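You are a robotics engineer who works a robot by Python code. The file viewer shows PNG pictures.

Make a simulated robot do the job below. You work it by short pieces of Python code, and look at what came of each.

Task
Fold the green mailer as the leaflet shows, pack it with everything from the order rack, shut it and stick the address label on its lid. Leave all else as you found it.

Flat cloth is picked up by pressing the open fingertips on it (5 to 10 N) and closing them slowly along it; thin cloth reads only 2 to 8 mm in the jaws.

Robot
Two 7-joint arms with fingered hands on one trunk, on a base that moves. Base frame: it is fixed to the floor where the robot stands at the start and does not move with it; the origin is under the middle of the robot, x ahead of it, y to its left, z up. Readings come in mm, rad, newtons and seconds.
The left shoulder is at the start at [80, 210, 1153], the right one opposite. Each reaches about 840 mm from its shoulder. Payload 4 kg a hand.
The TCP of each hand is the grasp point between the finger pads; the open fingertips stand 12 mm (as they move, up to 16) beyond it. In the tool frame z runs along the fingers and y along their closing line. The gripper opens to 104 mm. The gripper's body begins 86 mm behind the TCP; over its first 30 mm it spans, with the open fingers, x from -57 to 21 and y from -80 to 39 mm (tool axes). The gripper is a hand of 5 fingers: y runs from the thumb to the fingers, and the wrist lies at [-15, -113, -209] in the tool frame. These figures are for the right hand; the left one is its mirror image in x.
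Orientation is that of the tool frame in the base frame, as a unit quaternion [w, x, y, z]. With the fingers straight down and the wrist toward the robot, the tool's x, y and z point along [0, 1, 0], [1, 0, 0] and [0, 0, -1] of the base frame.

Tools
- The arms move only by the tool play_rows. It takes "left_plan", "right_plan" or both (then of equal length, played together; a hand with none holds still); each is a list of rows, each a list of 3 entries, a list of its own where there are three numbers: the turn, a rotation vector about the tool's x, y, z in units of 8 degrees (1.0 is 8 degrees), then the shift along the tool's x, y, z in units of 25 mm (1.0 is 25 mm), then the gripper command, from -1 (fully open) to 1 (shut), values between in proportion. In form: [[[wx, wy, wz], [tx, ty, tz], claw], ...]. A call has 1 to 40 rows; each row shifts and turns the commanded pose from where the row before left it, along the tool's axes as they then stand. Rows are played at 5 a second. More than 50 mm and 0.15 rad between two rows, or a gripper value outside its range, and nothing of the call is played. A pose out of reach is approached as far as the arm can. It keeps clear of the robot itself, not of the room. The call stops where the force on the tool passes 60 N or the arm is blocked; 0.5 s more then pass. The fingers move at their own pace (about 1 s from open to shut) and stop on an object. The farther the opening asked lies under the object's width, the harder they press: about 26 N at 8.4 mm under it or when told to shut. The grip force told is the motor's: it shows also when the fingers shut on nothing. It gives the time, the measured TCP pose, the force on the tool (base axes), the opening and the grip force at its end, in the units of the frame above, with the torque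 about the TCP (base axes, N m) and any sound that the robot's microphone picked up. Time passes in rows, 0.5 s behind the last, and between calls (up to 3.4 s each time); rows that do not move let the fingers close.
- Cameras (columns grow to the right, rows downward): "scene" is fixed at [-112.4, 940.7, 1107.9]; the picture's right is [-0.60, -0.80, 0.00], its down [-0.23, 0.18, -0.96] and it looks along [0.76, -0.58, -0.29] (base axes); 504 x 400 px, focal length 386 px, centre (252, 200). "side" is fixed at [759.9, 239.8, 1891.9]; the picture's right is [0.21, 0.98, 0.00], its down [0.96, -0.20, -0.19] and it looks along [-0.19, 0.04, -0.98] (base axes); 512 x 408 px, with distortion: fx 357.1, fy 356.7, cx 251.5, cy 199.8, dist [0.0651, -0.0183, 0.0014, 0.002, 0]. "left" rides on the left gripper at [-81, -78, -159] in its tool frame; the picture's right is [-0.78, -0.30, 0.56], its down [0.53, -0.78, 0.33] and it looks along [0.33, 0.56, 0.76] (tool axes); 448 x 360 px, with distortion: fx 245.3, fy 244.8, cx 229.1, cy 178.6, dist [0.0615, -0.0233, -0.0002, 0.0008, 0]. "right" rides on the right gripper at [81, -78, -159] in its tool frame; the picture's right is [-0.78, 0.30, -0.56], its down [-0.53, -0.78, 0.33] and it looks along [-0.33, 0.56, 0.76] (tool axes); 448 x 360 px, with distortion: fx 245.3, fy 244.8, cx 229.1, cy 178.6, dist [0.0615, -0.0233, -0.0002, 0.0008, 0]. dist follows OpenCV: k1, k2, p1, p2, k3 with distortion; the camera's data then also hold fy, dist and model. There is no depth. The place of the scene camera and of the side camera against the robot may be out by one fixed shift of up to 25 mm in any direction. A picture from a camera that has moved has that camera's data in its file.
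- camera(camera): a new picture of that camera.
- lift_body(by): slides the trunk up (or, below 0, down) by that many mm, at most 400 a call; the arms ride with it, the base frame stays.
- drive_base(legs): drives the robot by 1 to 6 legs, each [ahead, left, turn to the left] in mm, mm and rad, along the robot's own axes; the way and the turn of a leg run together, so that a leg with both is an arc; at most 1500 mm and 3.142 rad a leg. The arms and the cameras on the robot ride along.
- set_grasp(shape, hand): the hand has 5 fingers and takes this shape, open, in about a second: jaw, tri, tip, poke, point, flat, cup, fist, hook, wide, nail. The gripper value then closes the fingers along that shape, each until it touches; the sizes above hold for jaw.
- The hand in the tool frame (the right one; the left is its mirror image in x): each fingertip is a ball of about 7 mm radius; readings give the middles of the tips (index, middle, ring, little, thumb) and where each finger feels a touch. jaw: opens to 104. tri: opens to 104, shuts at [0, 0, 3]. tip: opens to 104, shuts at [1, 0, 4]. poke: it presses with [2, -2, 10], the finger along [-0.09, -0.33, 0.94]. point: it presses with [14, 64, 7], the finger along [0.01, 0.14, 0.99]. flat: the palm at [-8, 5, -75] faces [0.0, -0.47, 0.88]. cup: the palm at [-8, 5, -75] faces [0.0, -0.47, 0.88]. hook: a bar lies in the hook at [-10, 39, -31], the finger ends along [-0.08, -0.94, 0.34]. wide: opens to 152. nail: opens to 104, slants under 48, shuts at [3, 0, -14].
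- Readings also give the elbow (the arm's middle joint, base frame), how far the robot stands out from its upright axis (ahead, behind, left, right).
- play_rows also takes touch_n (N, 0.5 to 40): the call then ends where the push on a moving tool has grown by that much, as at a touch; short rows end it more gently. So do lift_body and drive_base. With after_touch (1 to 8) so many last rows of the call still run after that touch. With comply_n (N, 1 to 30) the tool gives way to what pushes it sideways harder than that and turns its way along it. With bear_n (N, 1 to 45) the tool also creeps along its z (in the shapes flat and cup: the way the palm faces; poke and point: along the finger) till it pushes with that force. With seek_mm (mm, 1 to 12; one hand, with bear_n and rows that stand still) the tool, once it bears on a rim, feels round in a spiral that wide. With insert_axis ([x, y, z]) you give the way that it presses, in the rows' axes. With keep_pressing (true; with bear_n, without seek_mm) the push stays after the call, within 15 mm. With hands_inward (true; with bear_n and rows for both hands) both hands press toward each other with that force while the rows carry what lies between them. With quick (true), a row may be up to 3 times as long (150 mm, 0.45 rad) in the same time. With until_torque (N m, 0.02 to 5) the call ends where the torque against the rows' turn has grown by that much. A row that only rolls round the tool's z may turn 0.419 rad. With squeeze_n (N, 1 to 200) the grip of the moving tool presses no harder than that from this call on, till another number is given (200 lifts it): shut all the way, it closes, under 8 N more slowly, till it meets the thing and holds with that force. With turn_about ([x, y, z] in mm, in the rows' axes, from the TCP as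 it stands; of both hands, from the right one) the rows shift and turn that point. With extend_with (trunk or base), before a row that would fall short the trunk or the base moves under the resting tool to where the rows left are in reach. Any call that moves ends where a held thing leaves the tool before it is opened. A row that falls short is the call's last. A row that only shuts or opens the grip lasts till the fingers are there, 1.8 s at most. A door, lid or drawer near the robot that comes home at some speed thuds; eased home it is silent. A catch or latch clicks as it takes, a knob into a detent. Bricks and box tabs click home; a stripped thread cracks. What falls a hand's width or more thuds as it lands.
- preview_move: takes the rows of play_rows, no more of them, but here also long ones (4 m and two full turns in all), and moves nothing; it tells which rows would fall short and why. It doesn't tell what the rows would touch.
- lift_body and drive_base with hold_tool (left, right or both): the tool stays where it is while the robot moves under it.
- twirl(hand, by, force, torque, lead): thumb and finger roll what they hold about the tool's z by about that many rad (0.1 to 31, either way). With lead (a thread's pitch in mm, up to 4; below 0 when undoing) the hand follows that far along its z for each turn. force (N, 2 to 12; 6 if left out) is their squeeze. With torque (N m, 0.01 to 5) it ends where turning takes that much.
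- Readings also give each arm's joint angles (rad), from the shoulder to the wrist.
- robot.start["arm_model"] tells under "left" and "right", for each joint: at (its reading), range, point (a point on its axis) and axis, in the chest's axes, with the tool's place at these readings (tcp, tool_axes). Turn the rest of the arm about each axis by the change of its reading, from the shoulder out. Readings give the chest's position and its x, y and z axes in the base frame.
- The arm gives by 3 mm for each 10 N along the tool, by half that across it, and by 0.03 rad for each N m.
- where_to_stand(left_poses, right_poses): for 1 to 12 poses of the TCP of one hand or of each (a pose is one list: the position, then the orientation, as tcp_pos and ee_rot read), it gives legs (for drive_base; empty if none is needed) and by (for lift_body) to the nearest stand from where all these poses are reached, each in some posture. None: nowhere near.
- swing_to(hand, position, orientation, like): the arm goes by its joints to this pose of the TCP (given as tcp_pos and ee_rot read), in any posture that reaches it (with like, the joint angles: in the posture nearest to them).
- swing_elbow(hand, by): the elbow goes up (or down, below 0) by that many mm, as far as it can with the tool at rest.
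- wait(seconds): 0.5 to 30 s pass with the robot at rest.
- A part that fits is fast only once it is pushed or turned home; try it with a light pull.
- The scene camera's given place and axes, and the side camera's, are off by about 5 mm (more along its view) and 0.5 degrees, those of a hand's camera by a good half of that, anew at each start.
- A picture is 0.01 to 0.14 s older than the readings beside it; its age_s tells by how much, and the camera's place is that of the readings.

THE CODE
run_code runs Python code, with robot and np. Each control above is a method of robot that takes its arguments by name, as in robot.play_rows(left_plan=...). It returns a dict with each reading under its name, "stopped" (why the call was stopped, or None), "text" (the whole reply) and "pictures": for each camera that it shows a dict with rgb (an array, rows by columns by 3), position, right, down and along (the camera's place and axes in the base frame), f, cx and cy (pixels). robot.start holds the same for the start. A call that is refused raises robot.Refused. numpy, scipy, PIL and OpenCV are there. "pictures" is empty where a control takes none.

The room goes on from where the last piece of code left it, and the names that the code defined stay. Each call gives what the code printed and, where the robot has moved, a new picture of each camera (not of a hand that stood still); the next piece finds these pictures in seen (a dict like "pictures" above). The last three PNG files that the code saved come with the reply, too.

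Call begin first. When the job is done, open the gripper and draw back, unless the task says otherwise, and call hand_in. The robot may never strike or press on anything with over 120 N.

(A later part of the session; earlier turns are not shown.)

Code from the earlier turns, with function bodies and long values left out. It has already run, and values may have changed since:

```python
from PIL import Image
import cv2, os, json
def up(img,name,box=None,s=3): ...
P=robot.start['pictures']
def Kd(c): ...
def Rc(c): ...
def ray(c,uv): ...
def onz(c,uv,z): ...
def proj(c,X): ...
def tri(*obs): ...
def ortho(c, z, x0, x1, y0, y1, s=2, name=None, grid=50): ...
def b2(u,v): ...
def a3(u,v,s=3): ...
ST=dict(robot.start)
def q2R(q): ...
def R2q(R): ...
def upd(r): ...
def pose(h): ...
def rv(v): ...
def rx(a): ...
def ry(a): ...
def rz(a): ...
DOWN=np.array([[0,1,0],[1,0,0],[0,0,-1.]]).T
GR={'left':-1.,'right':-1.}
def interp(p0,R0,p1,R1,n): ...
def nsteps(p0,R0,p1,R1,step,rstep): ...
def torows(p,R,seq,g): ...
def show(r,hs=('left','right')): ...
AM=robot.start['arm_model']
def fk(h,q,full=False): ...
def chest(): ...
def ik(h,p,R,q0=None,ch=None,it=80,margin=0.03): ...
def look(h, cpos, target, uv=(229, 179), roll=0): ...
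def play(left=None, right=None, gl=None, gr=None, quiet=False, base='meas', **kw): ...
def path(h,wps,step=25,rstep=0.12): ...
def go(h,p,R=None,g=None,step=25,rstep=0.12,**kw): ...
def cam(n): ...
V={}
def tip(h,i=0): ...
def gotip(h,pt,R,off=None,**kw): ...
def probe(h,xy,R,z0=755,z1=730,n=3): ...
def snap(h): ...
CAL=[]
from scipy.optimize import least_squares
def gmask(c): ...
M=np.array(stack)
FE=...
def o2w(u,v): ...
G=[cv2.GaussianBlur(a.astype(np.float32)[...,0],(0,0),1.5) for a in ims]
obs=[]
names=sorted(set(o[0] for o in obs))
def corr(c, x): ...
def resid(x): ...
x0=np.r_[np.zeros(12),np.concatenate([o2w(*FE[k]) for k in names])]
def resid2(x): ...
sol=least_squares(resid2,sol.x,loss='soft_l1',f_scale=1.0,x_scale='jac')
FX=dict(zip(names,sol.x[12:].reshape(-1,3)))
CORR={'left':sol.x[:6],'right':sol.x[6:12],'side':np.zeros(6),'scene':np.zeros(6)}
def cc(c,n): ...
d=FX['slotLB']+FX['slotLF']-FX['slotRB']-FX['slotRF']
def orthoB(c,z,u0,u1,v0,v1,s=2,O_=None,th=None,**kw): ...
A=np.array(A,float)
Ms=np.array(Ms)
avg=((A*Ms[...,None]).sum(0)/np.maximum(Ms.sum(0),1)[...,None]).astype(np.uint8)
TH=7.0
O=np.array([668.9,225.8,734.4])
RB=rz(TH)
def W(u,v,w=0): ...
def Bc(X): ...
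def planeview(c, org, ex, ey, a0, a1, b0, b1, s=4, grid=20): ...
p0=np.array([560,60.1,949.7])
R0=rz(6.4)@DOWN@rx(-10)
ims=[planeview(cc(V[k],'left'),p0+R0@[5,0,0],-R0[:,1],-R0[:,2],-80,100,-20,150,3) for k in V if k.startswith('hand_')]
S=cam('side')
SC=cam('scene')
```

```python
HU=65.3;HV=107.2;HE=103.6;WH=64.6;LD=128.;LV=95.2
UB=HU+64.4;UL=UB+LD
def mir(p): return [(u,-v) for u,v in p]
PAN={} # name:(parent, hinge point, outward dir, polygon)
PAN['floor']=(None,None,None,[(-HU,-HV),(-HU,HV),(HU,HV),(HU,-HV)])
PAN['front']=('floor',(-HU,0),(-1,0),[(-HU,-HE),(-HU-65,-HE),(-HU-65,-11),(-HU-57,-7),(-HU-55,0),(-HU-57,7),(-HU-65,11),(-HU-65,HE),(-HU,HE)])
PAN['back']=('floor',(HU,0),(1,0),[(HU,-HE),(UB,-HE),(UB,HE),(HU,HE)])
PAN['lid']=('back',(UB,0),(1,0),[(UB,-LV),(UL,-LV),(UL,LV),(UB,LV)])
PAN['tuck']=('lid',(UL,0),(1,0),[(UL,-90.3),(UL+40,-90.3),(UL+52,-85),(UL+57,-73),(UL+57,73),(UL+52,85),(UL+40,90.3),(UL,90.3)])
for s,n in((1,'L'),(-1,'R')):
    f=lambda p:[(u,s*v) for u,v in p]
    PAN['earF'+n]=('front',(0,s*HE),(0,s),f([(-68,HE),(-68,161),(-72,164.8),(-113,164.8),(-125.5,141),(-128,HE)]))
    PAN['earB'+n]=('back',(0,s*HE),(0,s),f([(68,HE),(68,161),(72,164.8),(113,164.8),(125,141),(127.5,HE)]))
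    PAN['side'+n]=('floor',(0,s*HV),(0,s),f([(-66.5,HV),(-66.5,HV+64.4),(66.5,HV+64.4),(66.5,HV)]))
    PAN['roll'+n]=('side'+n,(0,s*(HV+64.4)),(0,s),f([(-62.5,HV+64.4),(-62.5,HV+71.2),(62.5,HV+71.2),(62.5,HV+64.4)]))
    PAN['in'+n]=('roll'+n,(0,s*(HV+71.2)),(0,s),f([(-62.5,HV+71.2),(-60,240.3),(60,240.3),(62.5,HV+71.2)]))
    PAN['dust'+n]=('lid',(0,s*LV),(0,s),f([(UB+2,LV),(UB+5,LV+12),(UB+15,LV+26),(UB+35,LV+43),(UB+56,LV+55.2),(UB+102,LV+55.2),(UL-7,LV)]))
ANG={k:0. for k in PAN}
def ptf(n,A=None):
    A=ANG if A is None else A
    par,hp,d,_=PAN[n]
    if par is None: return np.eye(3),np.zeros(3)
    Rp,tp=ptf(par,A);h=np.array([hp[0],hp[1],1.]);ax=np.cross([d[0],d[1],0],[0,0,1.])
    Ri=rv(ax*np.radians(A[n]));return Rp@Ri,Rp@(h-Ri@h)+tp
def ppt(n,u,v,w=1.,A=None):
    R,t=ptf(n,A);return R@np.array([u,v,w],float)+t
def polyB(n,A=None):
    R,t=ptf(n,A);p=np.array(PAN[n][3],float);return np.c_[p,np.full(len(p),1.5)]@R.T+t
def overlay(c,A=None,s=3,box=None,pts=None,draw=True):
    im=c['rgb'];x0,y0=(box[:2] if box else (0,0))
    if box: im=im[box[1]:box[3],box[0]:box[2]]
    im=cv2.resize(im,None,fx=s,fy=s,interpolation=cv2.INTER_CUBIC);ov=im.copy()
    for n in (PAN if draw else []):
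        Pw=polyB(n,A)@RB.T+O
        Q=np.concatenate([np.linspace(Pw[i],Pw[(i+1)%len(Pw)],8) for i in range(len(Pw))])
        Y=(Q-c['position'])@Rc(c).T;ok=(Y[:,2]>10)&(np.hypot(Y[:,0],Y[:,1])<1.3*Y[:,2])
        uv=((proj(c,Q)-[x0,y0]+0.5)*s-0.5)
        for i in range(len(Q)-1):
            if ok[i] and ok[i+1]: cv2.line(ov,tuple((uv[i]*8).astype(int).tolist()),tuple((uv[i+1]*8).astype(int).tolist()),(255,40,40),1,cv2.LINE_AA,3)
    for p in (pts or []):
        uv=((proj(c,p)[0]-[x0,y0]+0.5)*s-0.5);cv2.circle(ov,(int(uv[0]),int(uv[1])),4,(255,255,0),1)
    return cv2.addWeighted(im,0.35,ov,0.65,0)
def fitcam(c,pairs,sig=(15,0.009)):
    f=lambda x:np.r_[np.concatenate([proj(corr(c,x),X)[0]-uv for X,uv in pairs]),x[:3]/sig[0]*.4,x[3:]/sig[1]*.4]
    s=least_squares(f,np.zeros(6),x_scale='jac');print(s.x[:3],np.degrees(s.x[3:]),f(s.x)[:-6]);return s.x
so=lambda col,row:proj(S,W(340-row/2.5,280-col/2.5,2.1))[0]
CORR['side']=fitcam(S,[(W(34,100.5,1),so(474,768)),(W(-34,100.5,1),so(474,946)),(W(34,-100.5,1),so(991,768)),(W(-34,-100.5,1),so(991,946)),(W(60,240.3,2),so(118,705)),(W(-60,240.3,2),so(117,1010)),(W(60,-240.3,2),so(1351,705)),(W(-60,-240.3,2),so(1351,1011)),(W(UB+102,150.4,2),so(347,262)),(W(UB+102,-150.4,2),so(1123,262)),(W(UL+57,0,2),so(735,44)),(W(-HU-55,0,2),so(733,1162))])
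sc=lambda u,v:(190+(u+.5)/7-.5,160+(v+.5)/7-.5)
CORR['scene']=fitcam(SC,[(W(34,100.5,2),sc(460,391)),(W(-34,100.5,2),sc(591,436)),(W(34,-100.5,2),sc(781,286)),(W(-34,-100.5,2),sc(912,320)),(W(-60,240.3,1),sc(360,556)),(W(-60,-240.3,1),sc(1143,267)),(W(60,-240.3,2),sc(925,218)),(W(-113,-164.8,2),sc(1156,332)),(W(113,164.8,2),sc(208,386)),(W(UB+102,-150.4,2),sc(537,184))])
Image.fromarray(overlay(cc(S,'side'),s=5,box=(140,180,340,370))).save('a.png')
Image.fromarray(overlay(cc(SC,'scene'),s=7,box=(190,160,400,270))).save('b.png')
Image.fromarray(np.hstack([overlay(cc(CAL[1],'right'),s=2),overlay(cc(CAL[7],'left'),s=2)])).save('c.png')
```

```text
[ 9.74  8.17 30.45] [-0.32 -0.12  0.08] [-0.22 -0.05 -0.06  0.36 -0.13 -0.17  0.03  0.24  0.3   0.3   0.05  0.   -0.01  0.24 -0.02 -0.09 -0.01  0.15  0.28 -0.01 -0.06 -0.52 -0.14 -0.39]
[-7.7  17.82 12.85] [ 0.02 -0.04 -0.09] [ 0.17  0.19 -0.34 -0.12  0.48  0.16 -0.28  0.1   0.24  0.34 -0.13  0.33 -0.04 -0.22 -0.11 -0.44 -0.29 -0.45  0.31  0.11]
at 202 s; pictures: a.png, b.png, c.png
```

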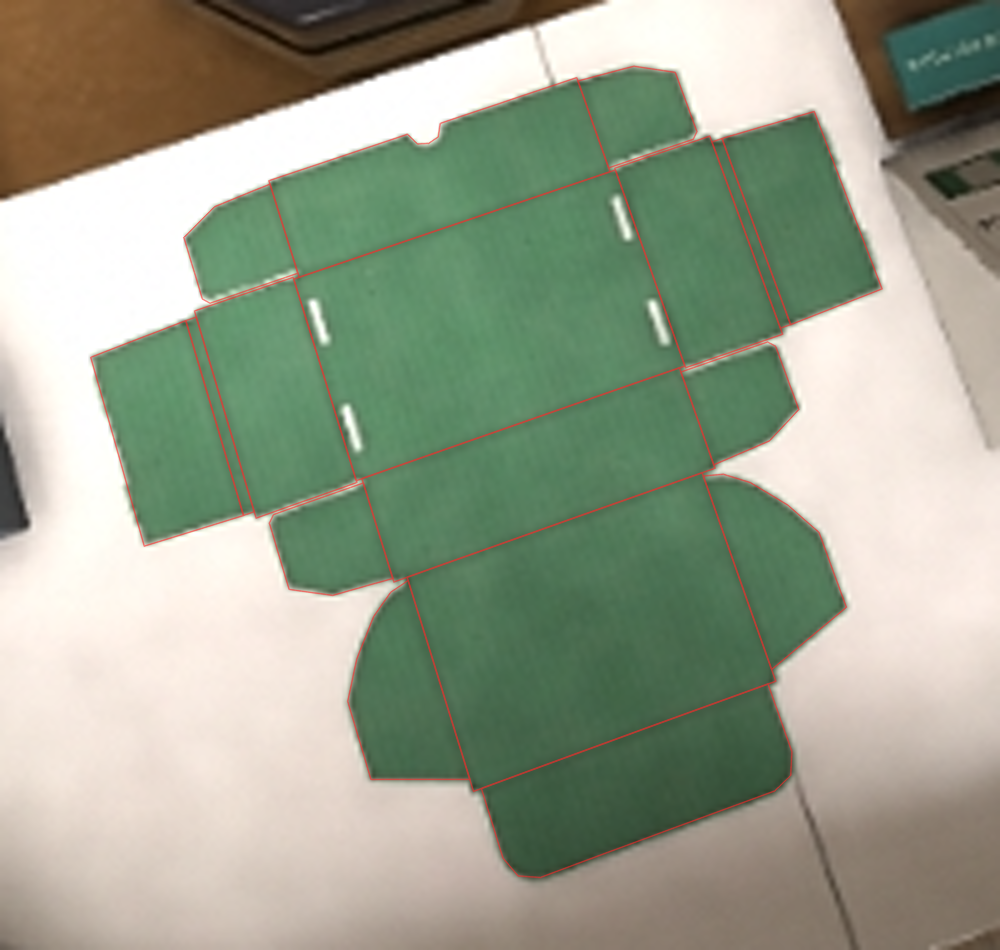

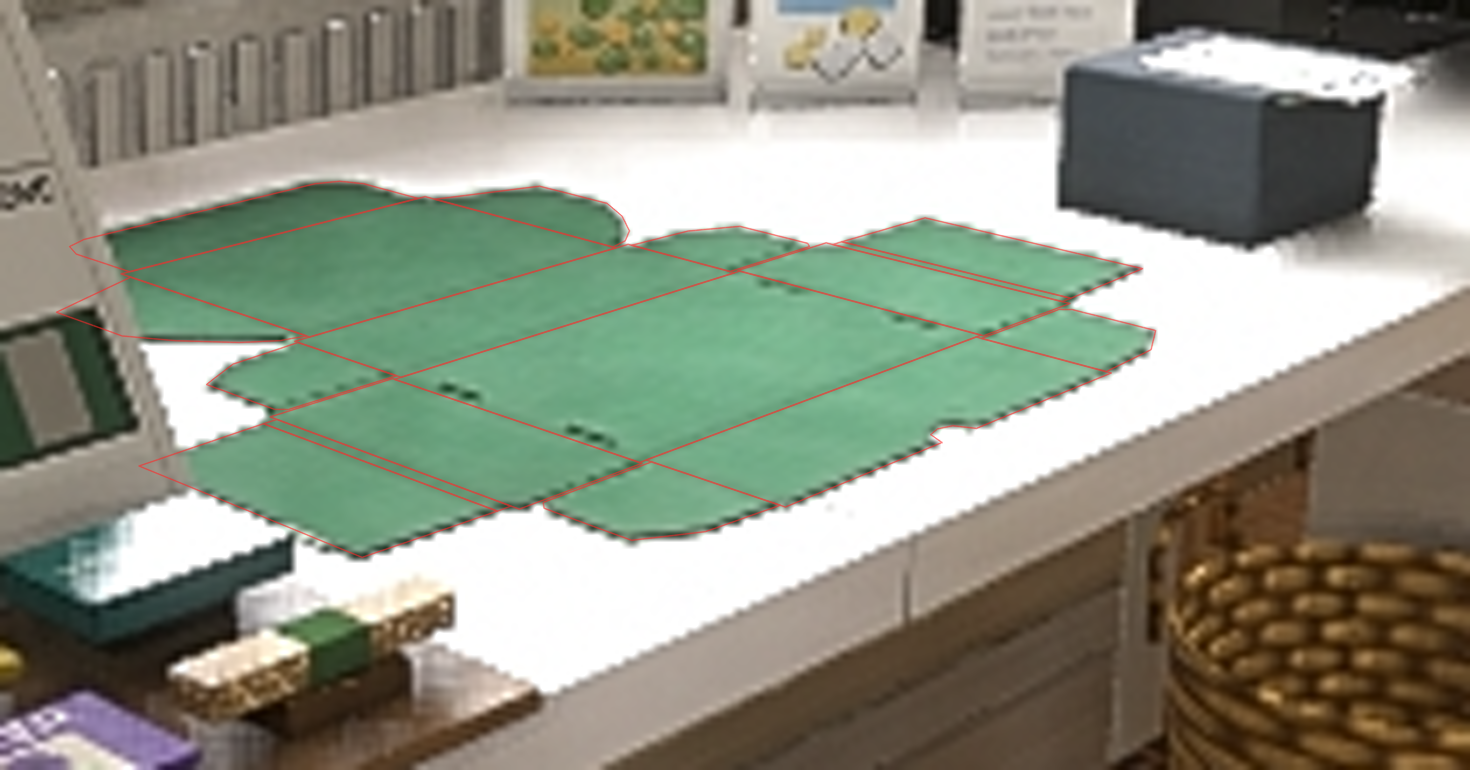

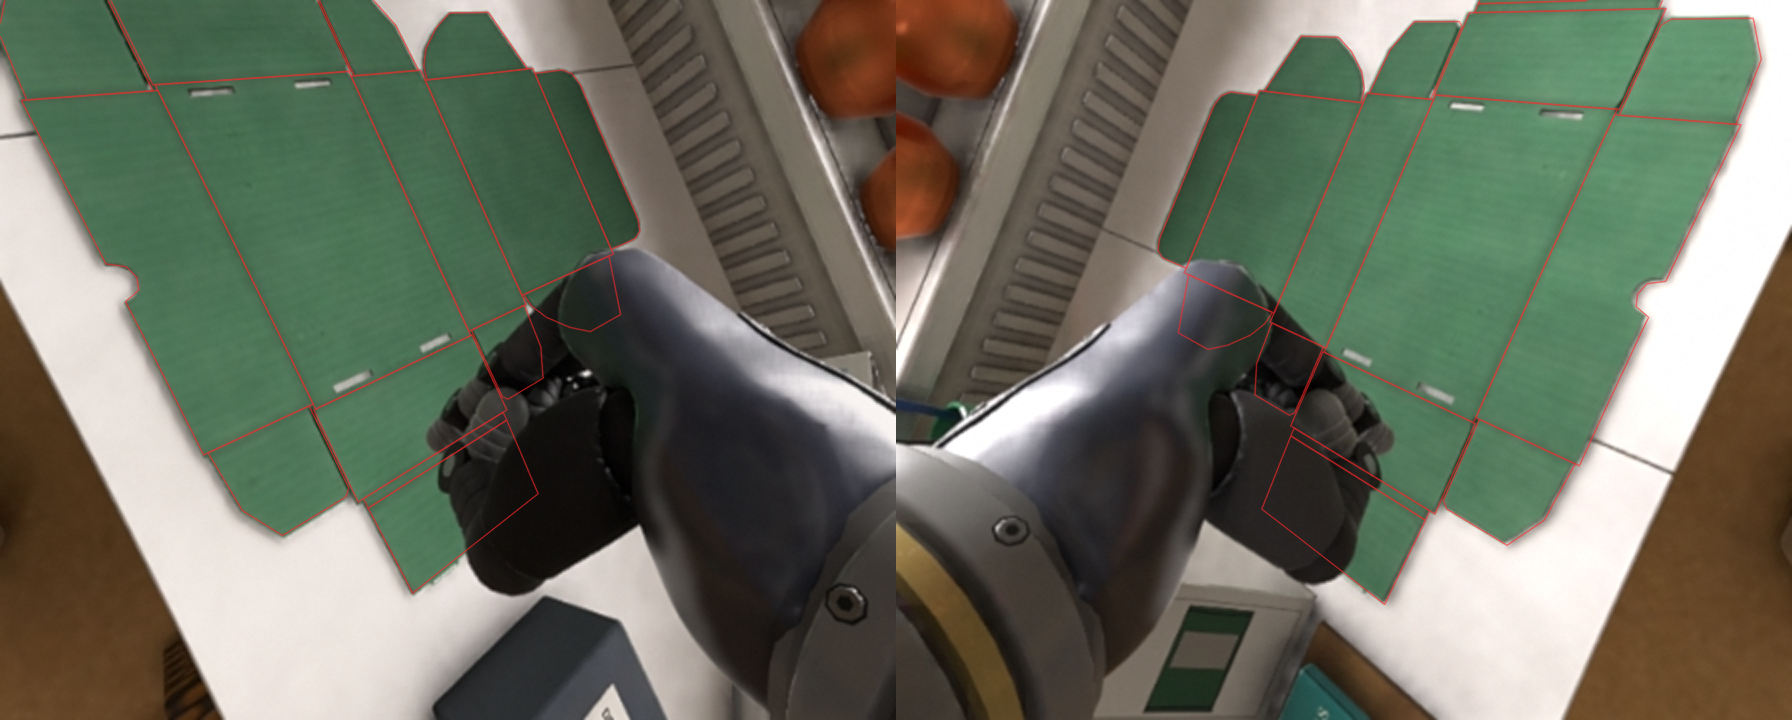

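```python
def OR(yaw=0,tilt=0,roll=0): return RB@rz(yaw)@DOWN@rx(-tilt)@ry(roll)
def shape(h,s,g=None):
    upd(robot.set_grasp(shape=s,hand=h));GR[h]=-1.
    if g is not None: grip(h,g)
def grip(h,g,n=2,**kw):
    r=upd(robot.play_rows(**{h+'_plan':[[[0,0,0],[0,0,0],g]]*n},**kw));GR[h]=g;return r
def tipsB(h):
    p,R=pose(h);return Bc(p+np.array(ST[h+'_fingertips'])@R.T)
def chk(h,p,R):
    q,e1,e2=ik(h,np.array(p,float),R);rg=np.array(AM[h]['range'])
    print(h,'ik',q,'err %.1f %.1f'%(e1,e2),'margin %.2f'%np.min(np.minimum(q-rg[:,0],rg[:,1]-q)))
def hold(h,n=12,rows=6):
    r=upd(robot.play_rows(**{h+'_plan':[[[0,0,0],[0,0,0],GR[h]]]*rows},bear_n=n,keep_pressing=True));show(r,[h]);print(tipsB(h));return r
def views(hs=('left','right'),draw=True,sbox=(130,150,350,380),cbox=(170,90,420,270)):
    global LAST
    LAST={n:cc(cam(n),n) for n in('side','scene')+tuple(hs)}
    a=overlay(LAST['side'],s=3.5,box=sbox,draw=draw);b=overlay(LAST['scene'],s=4.4,box=cbox,draw=draw)
    H=max(a.shape[0],b.shape[0]);pad=lambda x:np.pad(x,((0,H-x.shape[0]),(0,0),(0,0)))
    Image.fromarray(np.hstack([pad(a),pad(b)])).save('a.png')
    if hs: Image.fromarray(np.hstack([overlay(LAST[h],s=2,draw=draw) for h in hs])).save('b.png')
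shape('left','tri',0.0);shape('right','nail',0.15)
RL=OR(-80,0);chk('left',W(5,55,12),RL);chk('right',W(-120,-65,0),OR(0,5))
go('left',W(5,55,60),RL,quiet=True)
go('left',W(5,55,5),RL,step=4,touch_n=3)
hold('left',12)
TT=np.array(ST['right_fingertips'][4]);print(ST['right_fingertips'])
gotip('right',W(-148,-65,40),OR(0,5),off=TT,quiet=True)
gotip('right',W(-148,-65,0),OR(0,5),off=TT,step=2,touch_n=2.5);print(tipsB('right'))
views(draw=False)
```

```text
left ik [-0.09  0.97 -0.08  0.06  0.84 -0.96 -1.71] err 14.6 1.8 margin 0.03
right ik [ 0.63  0.18 -1.25  1.26 -0.37 -0.75  0.85] err 0.0 0.0 margin 1.23
t=212.1 stop=None
 left p=[665.6, 282.8, 772.9] F=[-0.3, -0.6, 0.4] T=[0.0, -0.02, 0.02] w=51.4 ff=0.1
  left hand out of reach, approached as far as the arm can: row 7 (row 7: joint 4 at its end (1 is at the shoulder); short by 5.0 mm and 0.0 rad)
  left joints allow a turn about the tool's z of: [0.0, -2.443]
  err left [-1.56  1.8  33.5 ] [0.   0.   0.49]
t=212.6 stop=None
 left p=[666.2, 283.5, 770.9] F=[-0.2, 1.1, -0.2] T=[0.02, 0.0, -0.02] w=51.4 ff=0.0
  left_still pressing with: 12
  left hand out of reach, approached as far as the arm can: row 1 (row 1: joint 4 at its end (1 is at the shoulder); short by 0.0 mm and 0.0 rad)
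  left joints allow a turn about the tool's z of: [0.0, -2.269]
[[ 2.35 23.39 32.46]
 [18.87 27.09 32.06]
 [27.13 69.03 91.78]
 [38.35 71.68 98.92]
 [-1.89 90.61 33.74]]
[[0.6, 28.6, -14.2], [-9.2, -2.6, -46.5], [-25.0, -7.4, -55.1], [-35.9, -7.4, -62.7], [1.3, -29.9, -15.1]]
t=219.5 stop=stopped in row 18 (right hand): the force on the tool changed by as much as was asked; the commanded pose now lies on the row's line, as far along as the tool got
 right p=[562.2, 145.0, 731.4] F=[0.4, -0.2, -0.3] T=[0.0, 0.01, 0.0] w=44.1 ff=0.1
  left_still pressing with: 12
  right joints allow a turn about the tool's z of: [2.094, -2.443]
  stopped in row 18 (right hand): the force on the tool changed by as much as was asked; the commanded pose now lies on the row's line, as far along as the tool got
  err right [ 1.25 -0.75  9.44] [ 0.11 -0.28  0.23]
[[ -88.58  -66.51   13.78]
 [-122.59  -76.48   43.05]
 [-128.1   -92.31   51.15]
 [-128.75 -103.23   58.71]
 [-146.92  -66.04    9.28]]
at 219 s; pictures: scene, right, left, side, a.png, b.png
```

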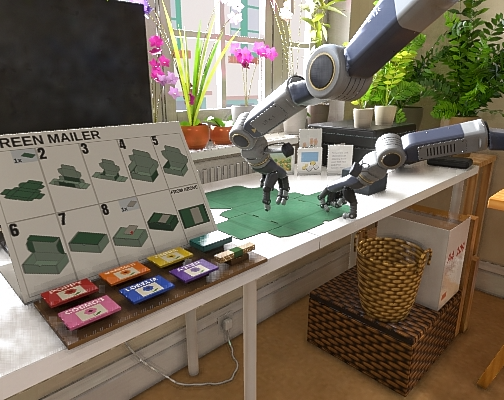

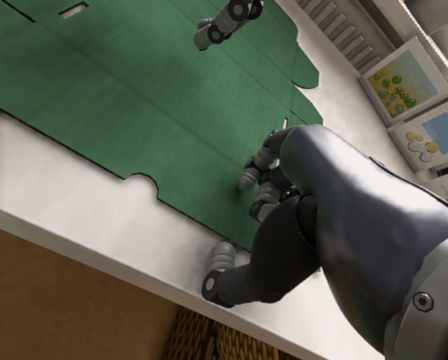

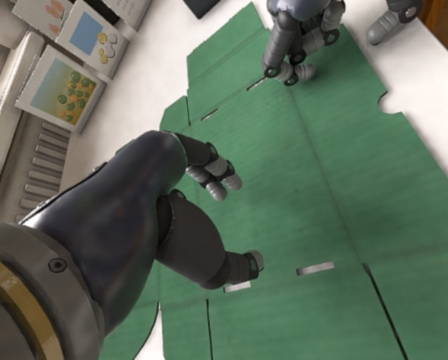

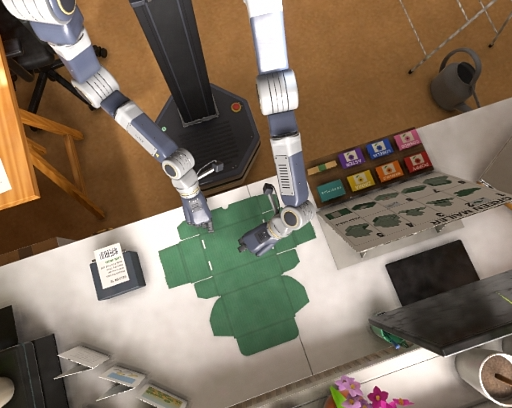

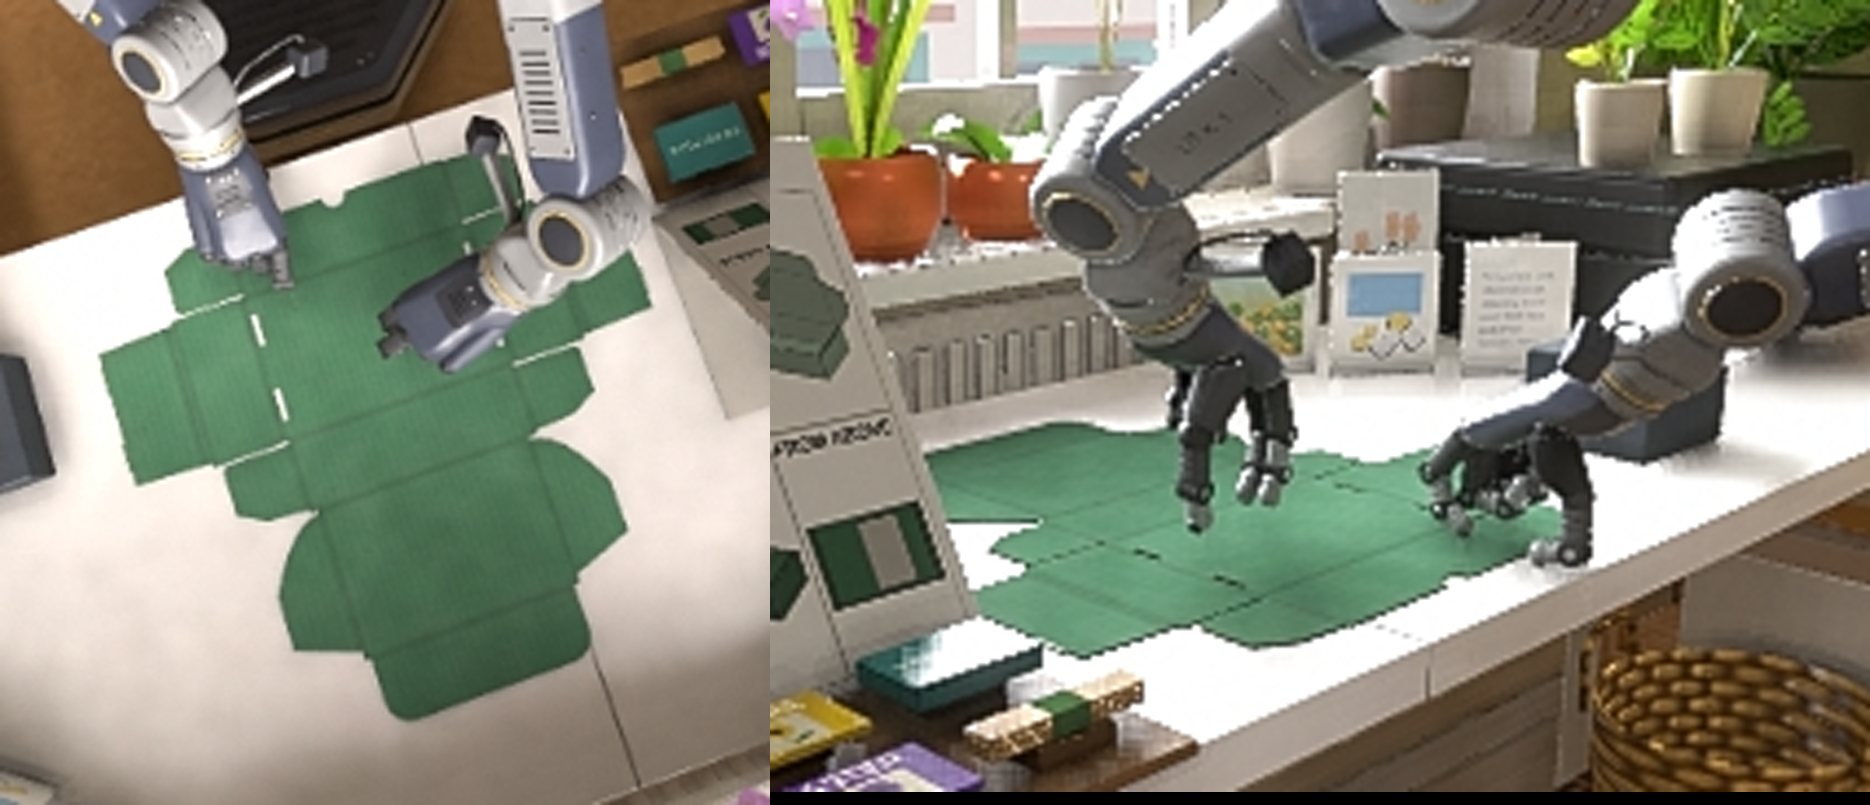

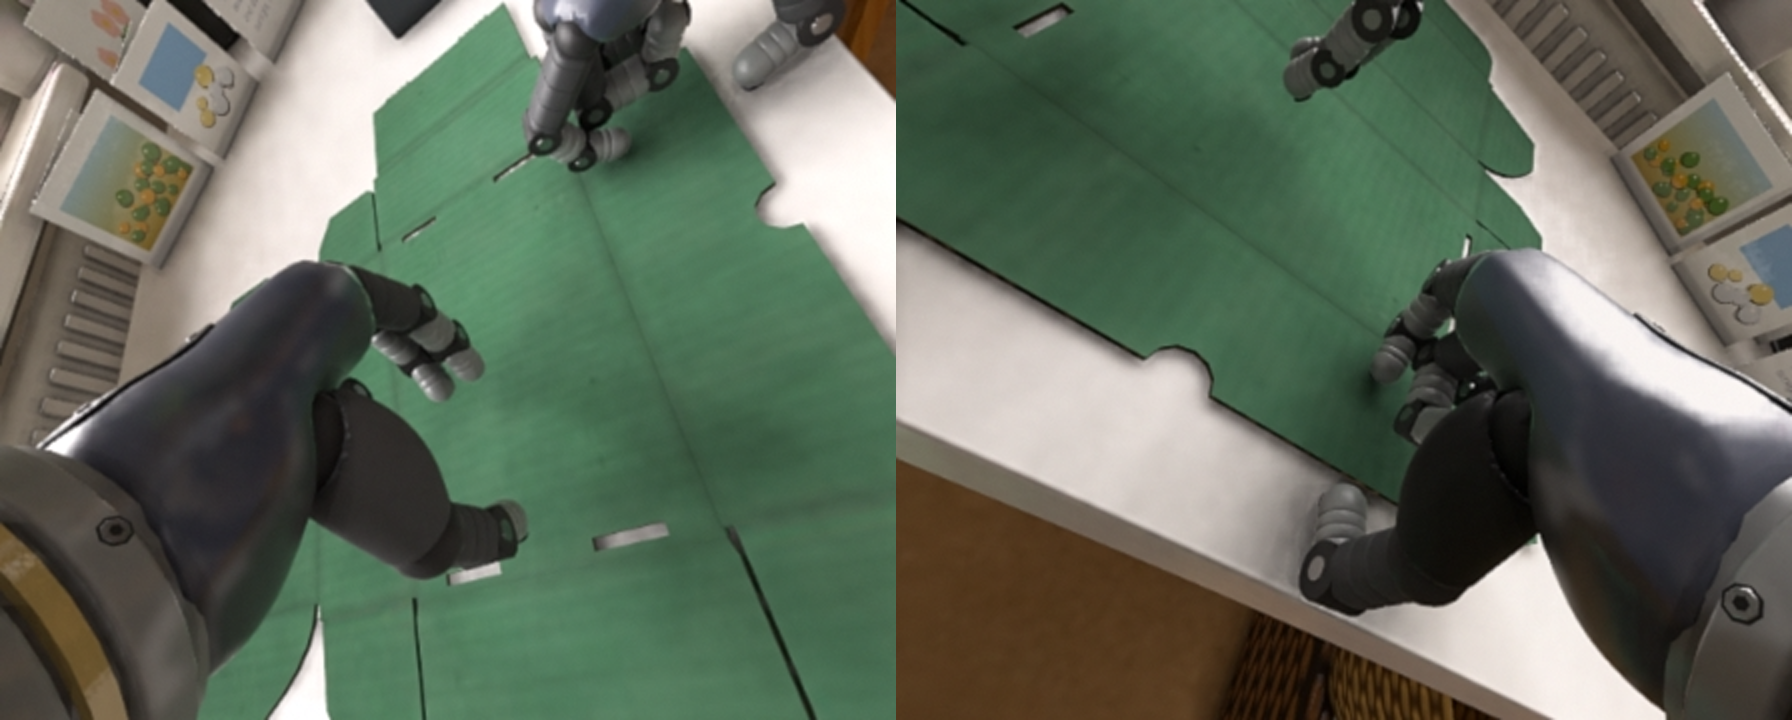

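```python
go('right',W(-150,-120,120),OR(0,10),quiet=True);go('left',W(-120,150,140),OR(-30,10),quiet=True)
tests=[('left',W(5,55,10),OR(-80,0)),('left',W(-20,30,10),OR(-60,10)),('right',W(-120,-65,0),OR(0,5)),('right',W(0,-55,10),OR(80,0)),('right',W(200,-150,0),OR(70,5)),('right',W(100,-150,0),OR(90,5)),('right',W(0,-220,0),OR(90,5)),('left',W(-40,210,0),OR(0,5)),('right',W(100,-60,200),OR(60,30)),('right',W(0,-60,80),OR(90,-20)),('right',W(0,-90,30),OR(0,0,-30))]
for u in(-520,-470,-420):
  for z in(1180,1230,1280,1330):
    ch=(W(u,0,z-734.4),RB);out=[]
    for h,p,R in tests:
        s=1 if h=='left' else -1
        q,e1,e2=ik(h,p,R,q0=[0,0.4,-0.4,1.5,0.2,-1.3,-0.2],ch=ch,it=150);rg=np.array(AM[h]['range'])
        out.append('%5.2f'%np.min(np.minimum(q-rg[:,0],rg[:,1]-q)) if e1<1 and e2<.5 else '  -  ')
    print(u,z,' '.join(out))
print(Bc(ST['chest position']))
```

```text
-520 1180  0.64  0.89  0.75  0.63   -     -    0.37  0.87  0.76  0.32  0.55
-520 1230  0.76  1.01  0.91  0.76   -     -    0.50  1.03  0.83  0.45  0.67
-520 1280  0.65  0.98  0.97  0.68   -     -    0.20  1.13  0.90  0.59  0.80
-520 1330  0.33  0.74  1.02  0.38   -     -     -    1.12  0.82  0.67  0.72
-470 1180  0.58  0.85  0.65  0.57   -    0.49  0.27  0.73  0.70  0.24  0.48
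-470 1230  0.70  0.98  0.78  0.70   -    0.18  0.39  0.89  0.78  0.37  0.61
-470 1280  0.84  1.11  0.80  0.83   -     -    0.53  0.97  0.86  0.51  0.73
-470 1330  0.70  0.96  0.84  0.73   -     -    0.28  1.01  0.93  0.66  0.84
-420 1180  0.53  0.83  0.58  0.52  0.46  0.45  0.18  0.61  0.65  0.17  0.43
-420 1230  0.66  0.96  0.58  0.65  0.11  0.57  0.30  0.77  0.73  0.31  0.56
-420 1280  0.79  1.08  0.60  0.79   -    0.38  0.44  0.80  0.80  0.45  0.67
-420 1330  0.93  1.13  0.62  0.93   -     -    0.59  0.86  0.88  0.60  0.78
[-601.17   15.68  547.8 ]
at 224 s; pictures: scene, right, left, side
```

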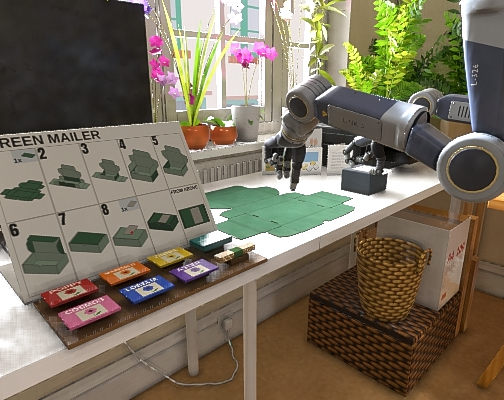

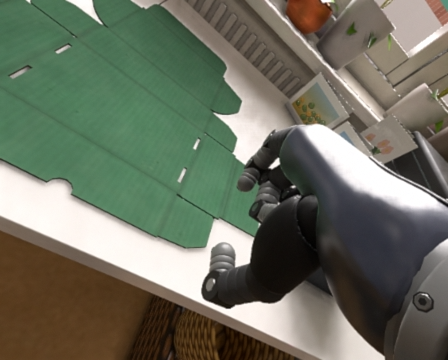

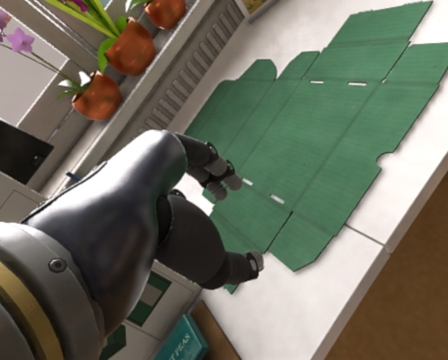

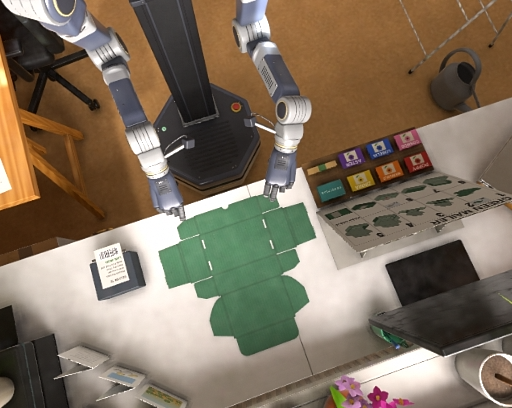

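```python
sc_=cc(SC,'scene')
for uv in[(407,398),(307,340),(455,325)]: print(Bc(onz(sc_,uv,0)))
print(Bc(onz(cc(V['home_l'],'left'),(343,258),0)))
print(Bc(onz(cc(P['right'],'right'),(91,284),0)),ST['stands out'])
```

```text
[-262.79 -373.68 -734.4 ]
[ 191.33 -375.78 -734.4 ]
[-223.59 -958.11 -734.4 ]
[  58.16   94.16 -734.4 ]
[-262.4  -378.14 -734.4 ] [544.0, 270.0, 280.0, 299.0]
at 224 s; pictures: none, as the robot has not moved
```

```python
r=upd(robot.drive_base(legs=[[160,-12,0.012]]));print(r['stopped'],r['robot x, y, heading'])
r=upd(robot.lift_body(by=-25));print(Bc(ST['chest position']))
go('right',W(-120,-100,80),OR(0,5),quiet=True)
go('left',W(5,55,60),RL,quiet=True)
go('left',W(5,55,5),RL,step=3,touch_n=3)
hold('left',12)
gotip('right',W(-148,-65,30),OR(0,5),off=TT,quiet=True)
gotip('right',W(-148,-65,0),OR(0,5),off=TT,step=2,touch_n=2.5);print(tipsB('right'))
views(draw=True)
```

```text
None [228.8, 174.5, 0.123]
[-443.45    1.25  523.9 ]
t=235.5 stop=stopped in row 18 (left hand): the force on the tool changed by as much as was asked; the commanded pose now lies on the row's line, as far along as the tool got
 left p=[666.9, 281.4, 749.1] F=[-0.2, -0.6, 1.1] T=[-0.01, 0.01, 0.01] w=51.9 ff=0.1
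  left_touch: [[-13.1, 34.0, 11.4], None, None, None, None]
  left joints allow a turn about the tool's z of: [1.92, -3.84]
  stopped in row 18 (left hand): the force on the tool changed by as much as was asked; the commanded pose now lies on the row's line, as far along as the tool got
  err left [-0.26  0.4   9.7 ] [ 0.    0.   -0.09]
t=237.2 stop=None
 left p=[667.8, 281.1, 749.5] F=[-1.9, 1.0, 12.5] T=[0.17, 0.04, -0.03] w=52.7 ff=0.1
  left_mean force: [-1.17, 0.45, 11.24]
  left_still pressing with: 12
  left_touch: [None, [11.8, 31.0, 12.0], None, None, [-4.5, -39.1, 11.5]]
  right_mean force: [0.03, -0.19, 0.15]
  left joints allow a turn about the tool's z of: [1.92, -3.84]
[[ 3.47 20.83 11.03]
 [19.83 24.84 10.97]
 [29.02 66.27 70.17]
 [40.33 68.86 77.2 ]
 [-0.25 89.02 12.36]]
t=242.2 stop=stopped in row 13 (right hand): the force on the tool changed by as much as was asked; the commanded pose now lies on the row's line, as far along as the tool got
 right p=[560.7, 145.4, 730.9] F=[0.2, 0.5, 1.2] T=[0.0, 0.05, -0.01] w=44.1 ff=0.0
  left_still pressing with: 12
  left_touch: [None, [11.7, 33.3, 11.9], None, None, [-4.0, -37.9, 12.0]]
  right_touch: [None, None, None, None, [-2.8, -32.8, -6.6]]
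  right joints allow a turn about the tool's z of: [0.0, -3.665]
  stopped in row 13 (right hand): the force on the tool changed by as much as was asked; the commanded pose now lies on the row's line, as far along as the tool got
  err right [-0.25 -0.35  8.94] [ 0.21 -0.19 -0.34]
[[ -90.    -66.23   13.24]
 [-124.06  -75.92   42.54]
 [-129.71  -91.72   50.62]
 [-130.46 -102.64   58.15]
 [-148.33  -65.17    8.83]]
at 242 s; pictures: scene, right, left, side, a.png, b.png
```

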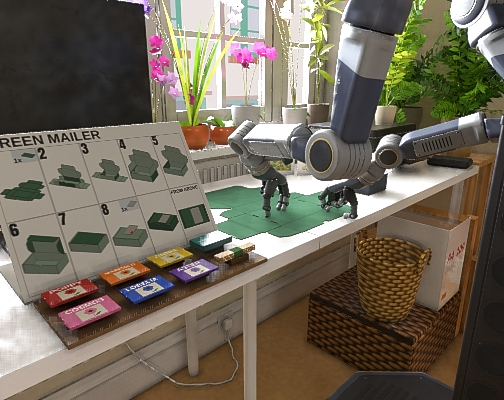

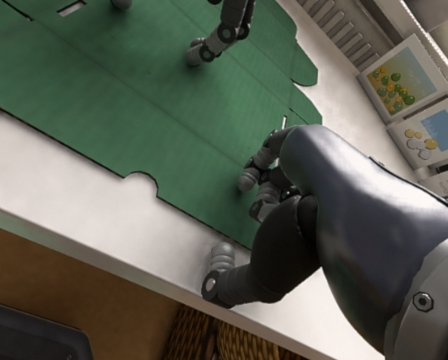

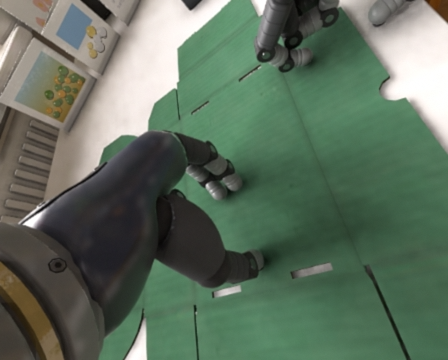

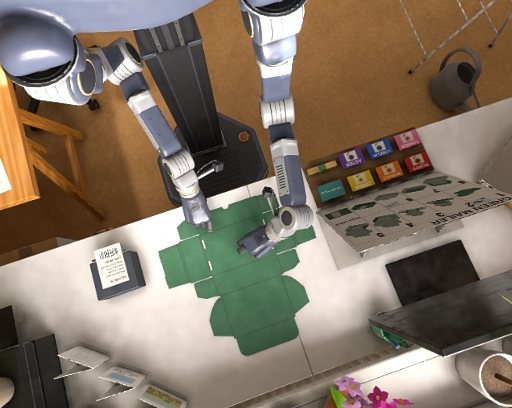

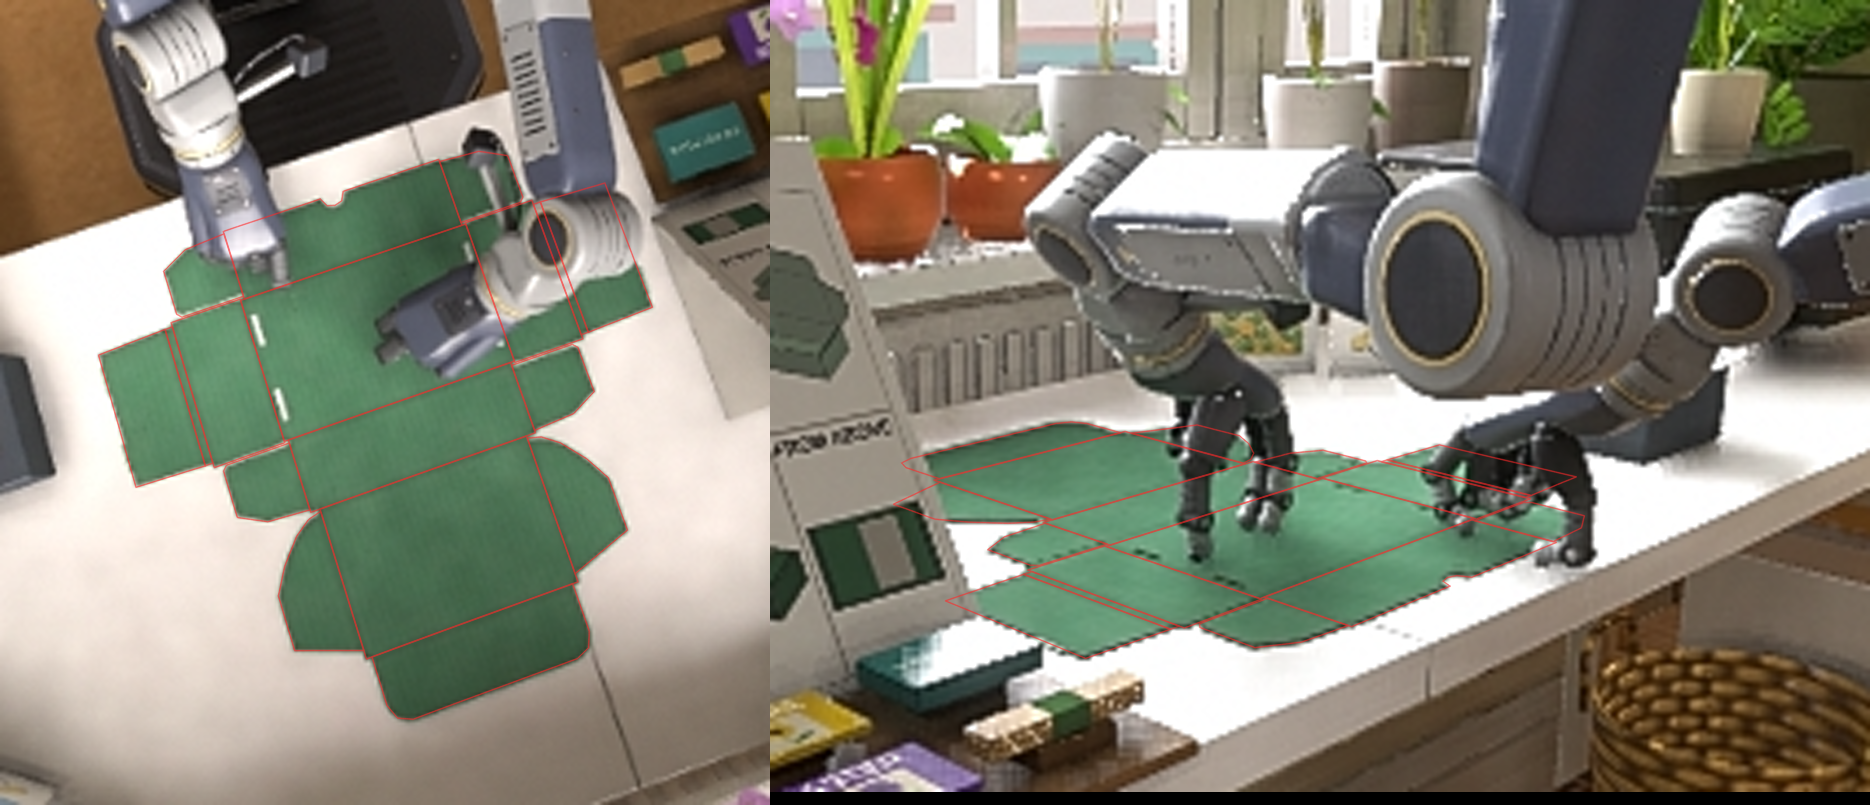

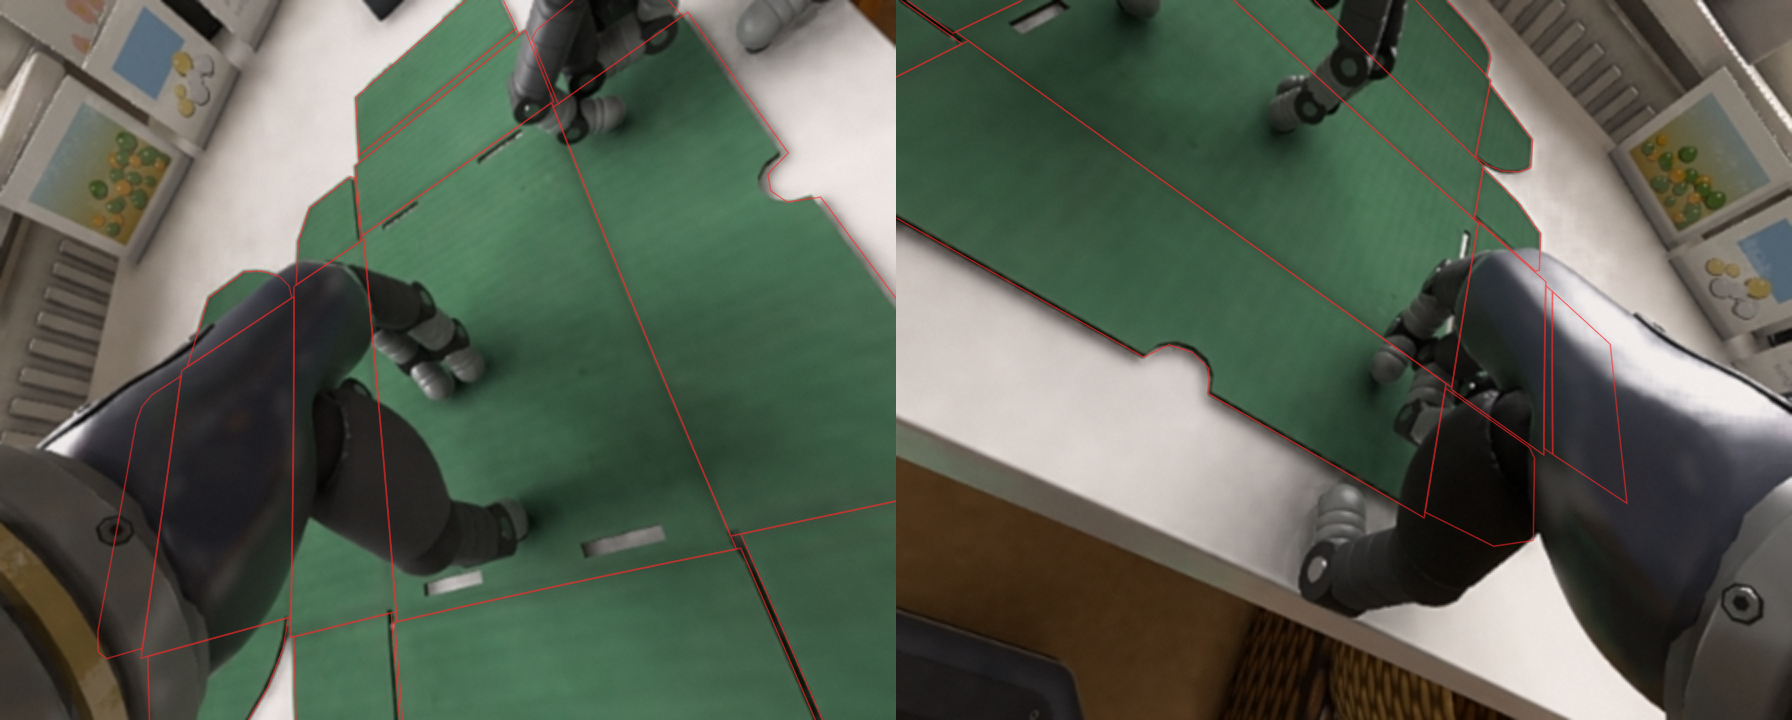

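```python
def rel(h,dB,n,**kw):
    p,R=pose(h);t=R.T@(RB@np.array(dB,float))/n/25
    r=upd(robot.play_rows(**{h+'_plan':[[[0,0,0],[float(a) for a in t],GR[h]]]*n},**kw));return r
def FB(h): return np.array(ST[h+'_force'])@RB
for i in range(7):
    r=rel('right',[3,0,0],3,bear_n=3)
    print(tipsB('right')[4],FB('right'),r.get('right_touch'),r['stopped'],FB('left'))
views(draw=False)
```

```text
[-144.71  -65.6     9.22] [-1.38  0.27  2.7 ] [None, None, None, None, [-3.1, -33.6, -7.1]] None [ 0.37 -2.77 11.5 ]
[-143.37  -66.17    8.72] [-1.31 -0.04  3.8 ] [None, None, None, None, [-2.8, -32.5, -7.1]] None [ 0.75 -2.11 12.8 ]
[-138.17  -64.2     9.01] [-0.58  0.17  3.6 ] [None, None, None, None, [-3.6, -33.4, -7.3]] None [-0.19 -1.59 10.2 ]
[-137.31  -64.65    9.8 ] [-3.15 -0.22  4.7 ] [None, None, None, None, [-2.2, -29.8, -7.1]] None [ 0.7  -0.89 11.1 ]
[-135.33  -66.39    8.26] [-5.37 -1.05  2.9 ] [None, None, None, None, [-0.8, -26.9, -7.0]] None [ 1.43 -0.68 10.6 ]
[-131.74  -66.55    8.42] [-3.27 -0.4   1.2 ] [None, None, None, None, [-0.7, -26.6, -7.7]] None [ 0.84 -0.51 11.5 ]
[-128.89  -68.02    9.63] [-5.34 -2.47  2.8 ] [None, None, None, None, [-1.7, -24.6, -8.4]] None [ 2.32  0.82 11.7 ]
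at 249 s; pictures: scene, right, side, a.png, b.png
```

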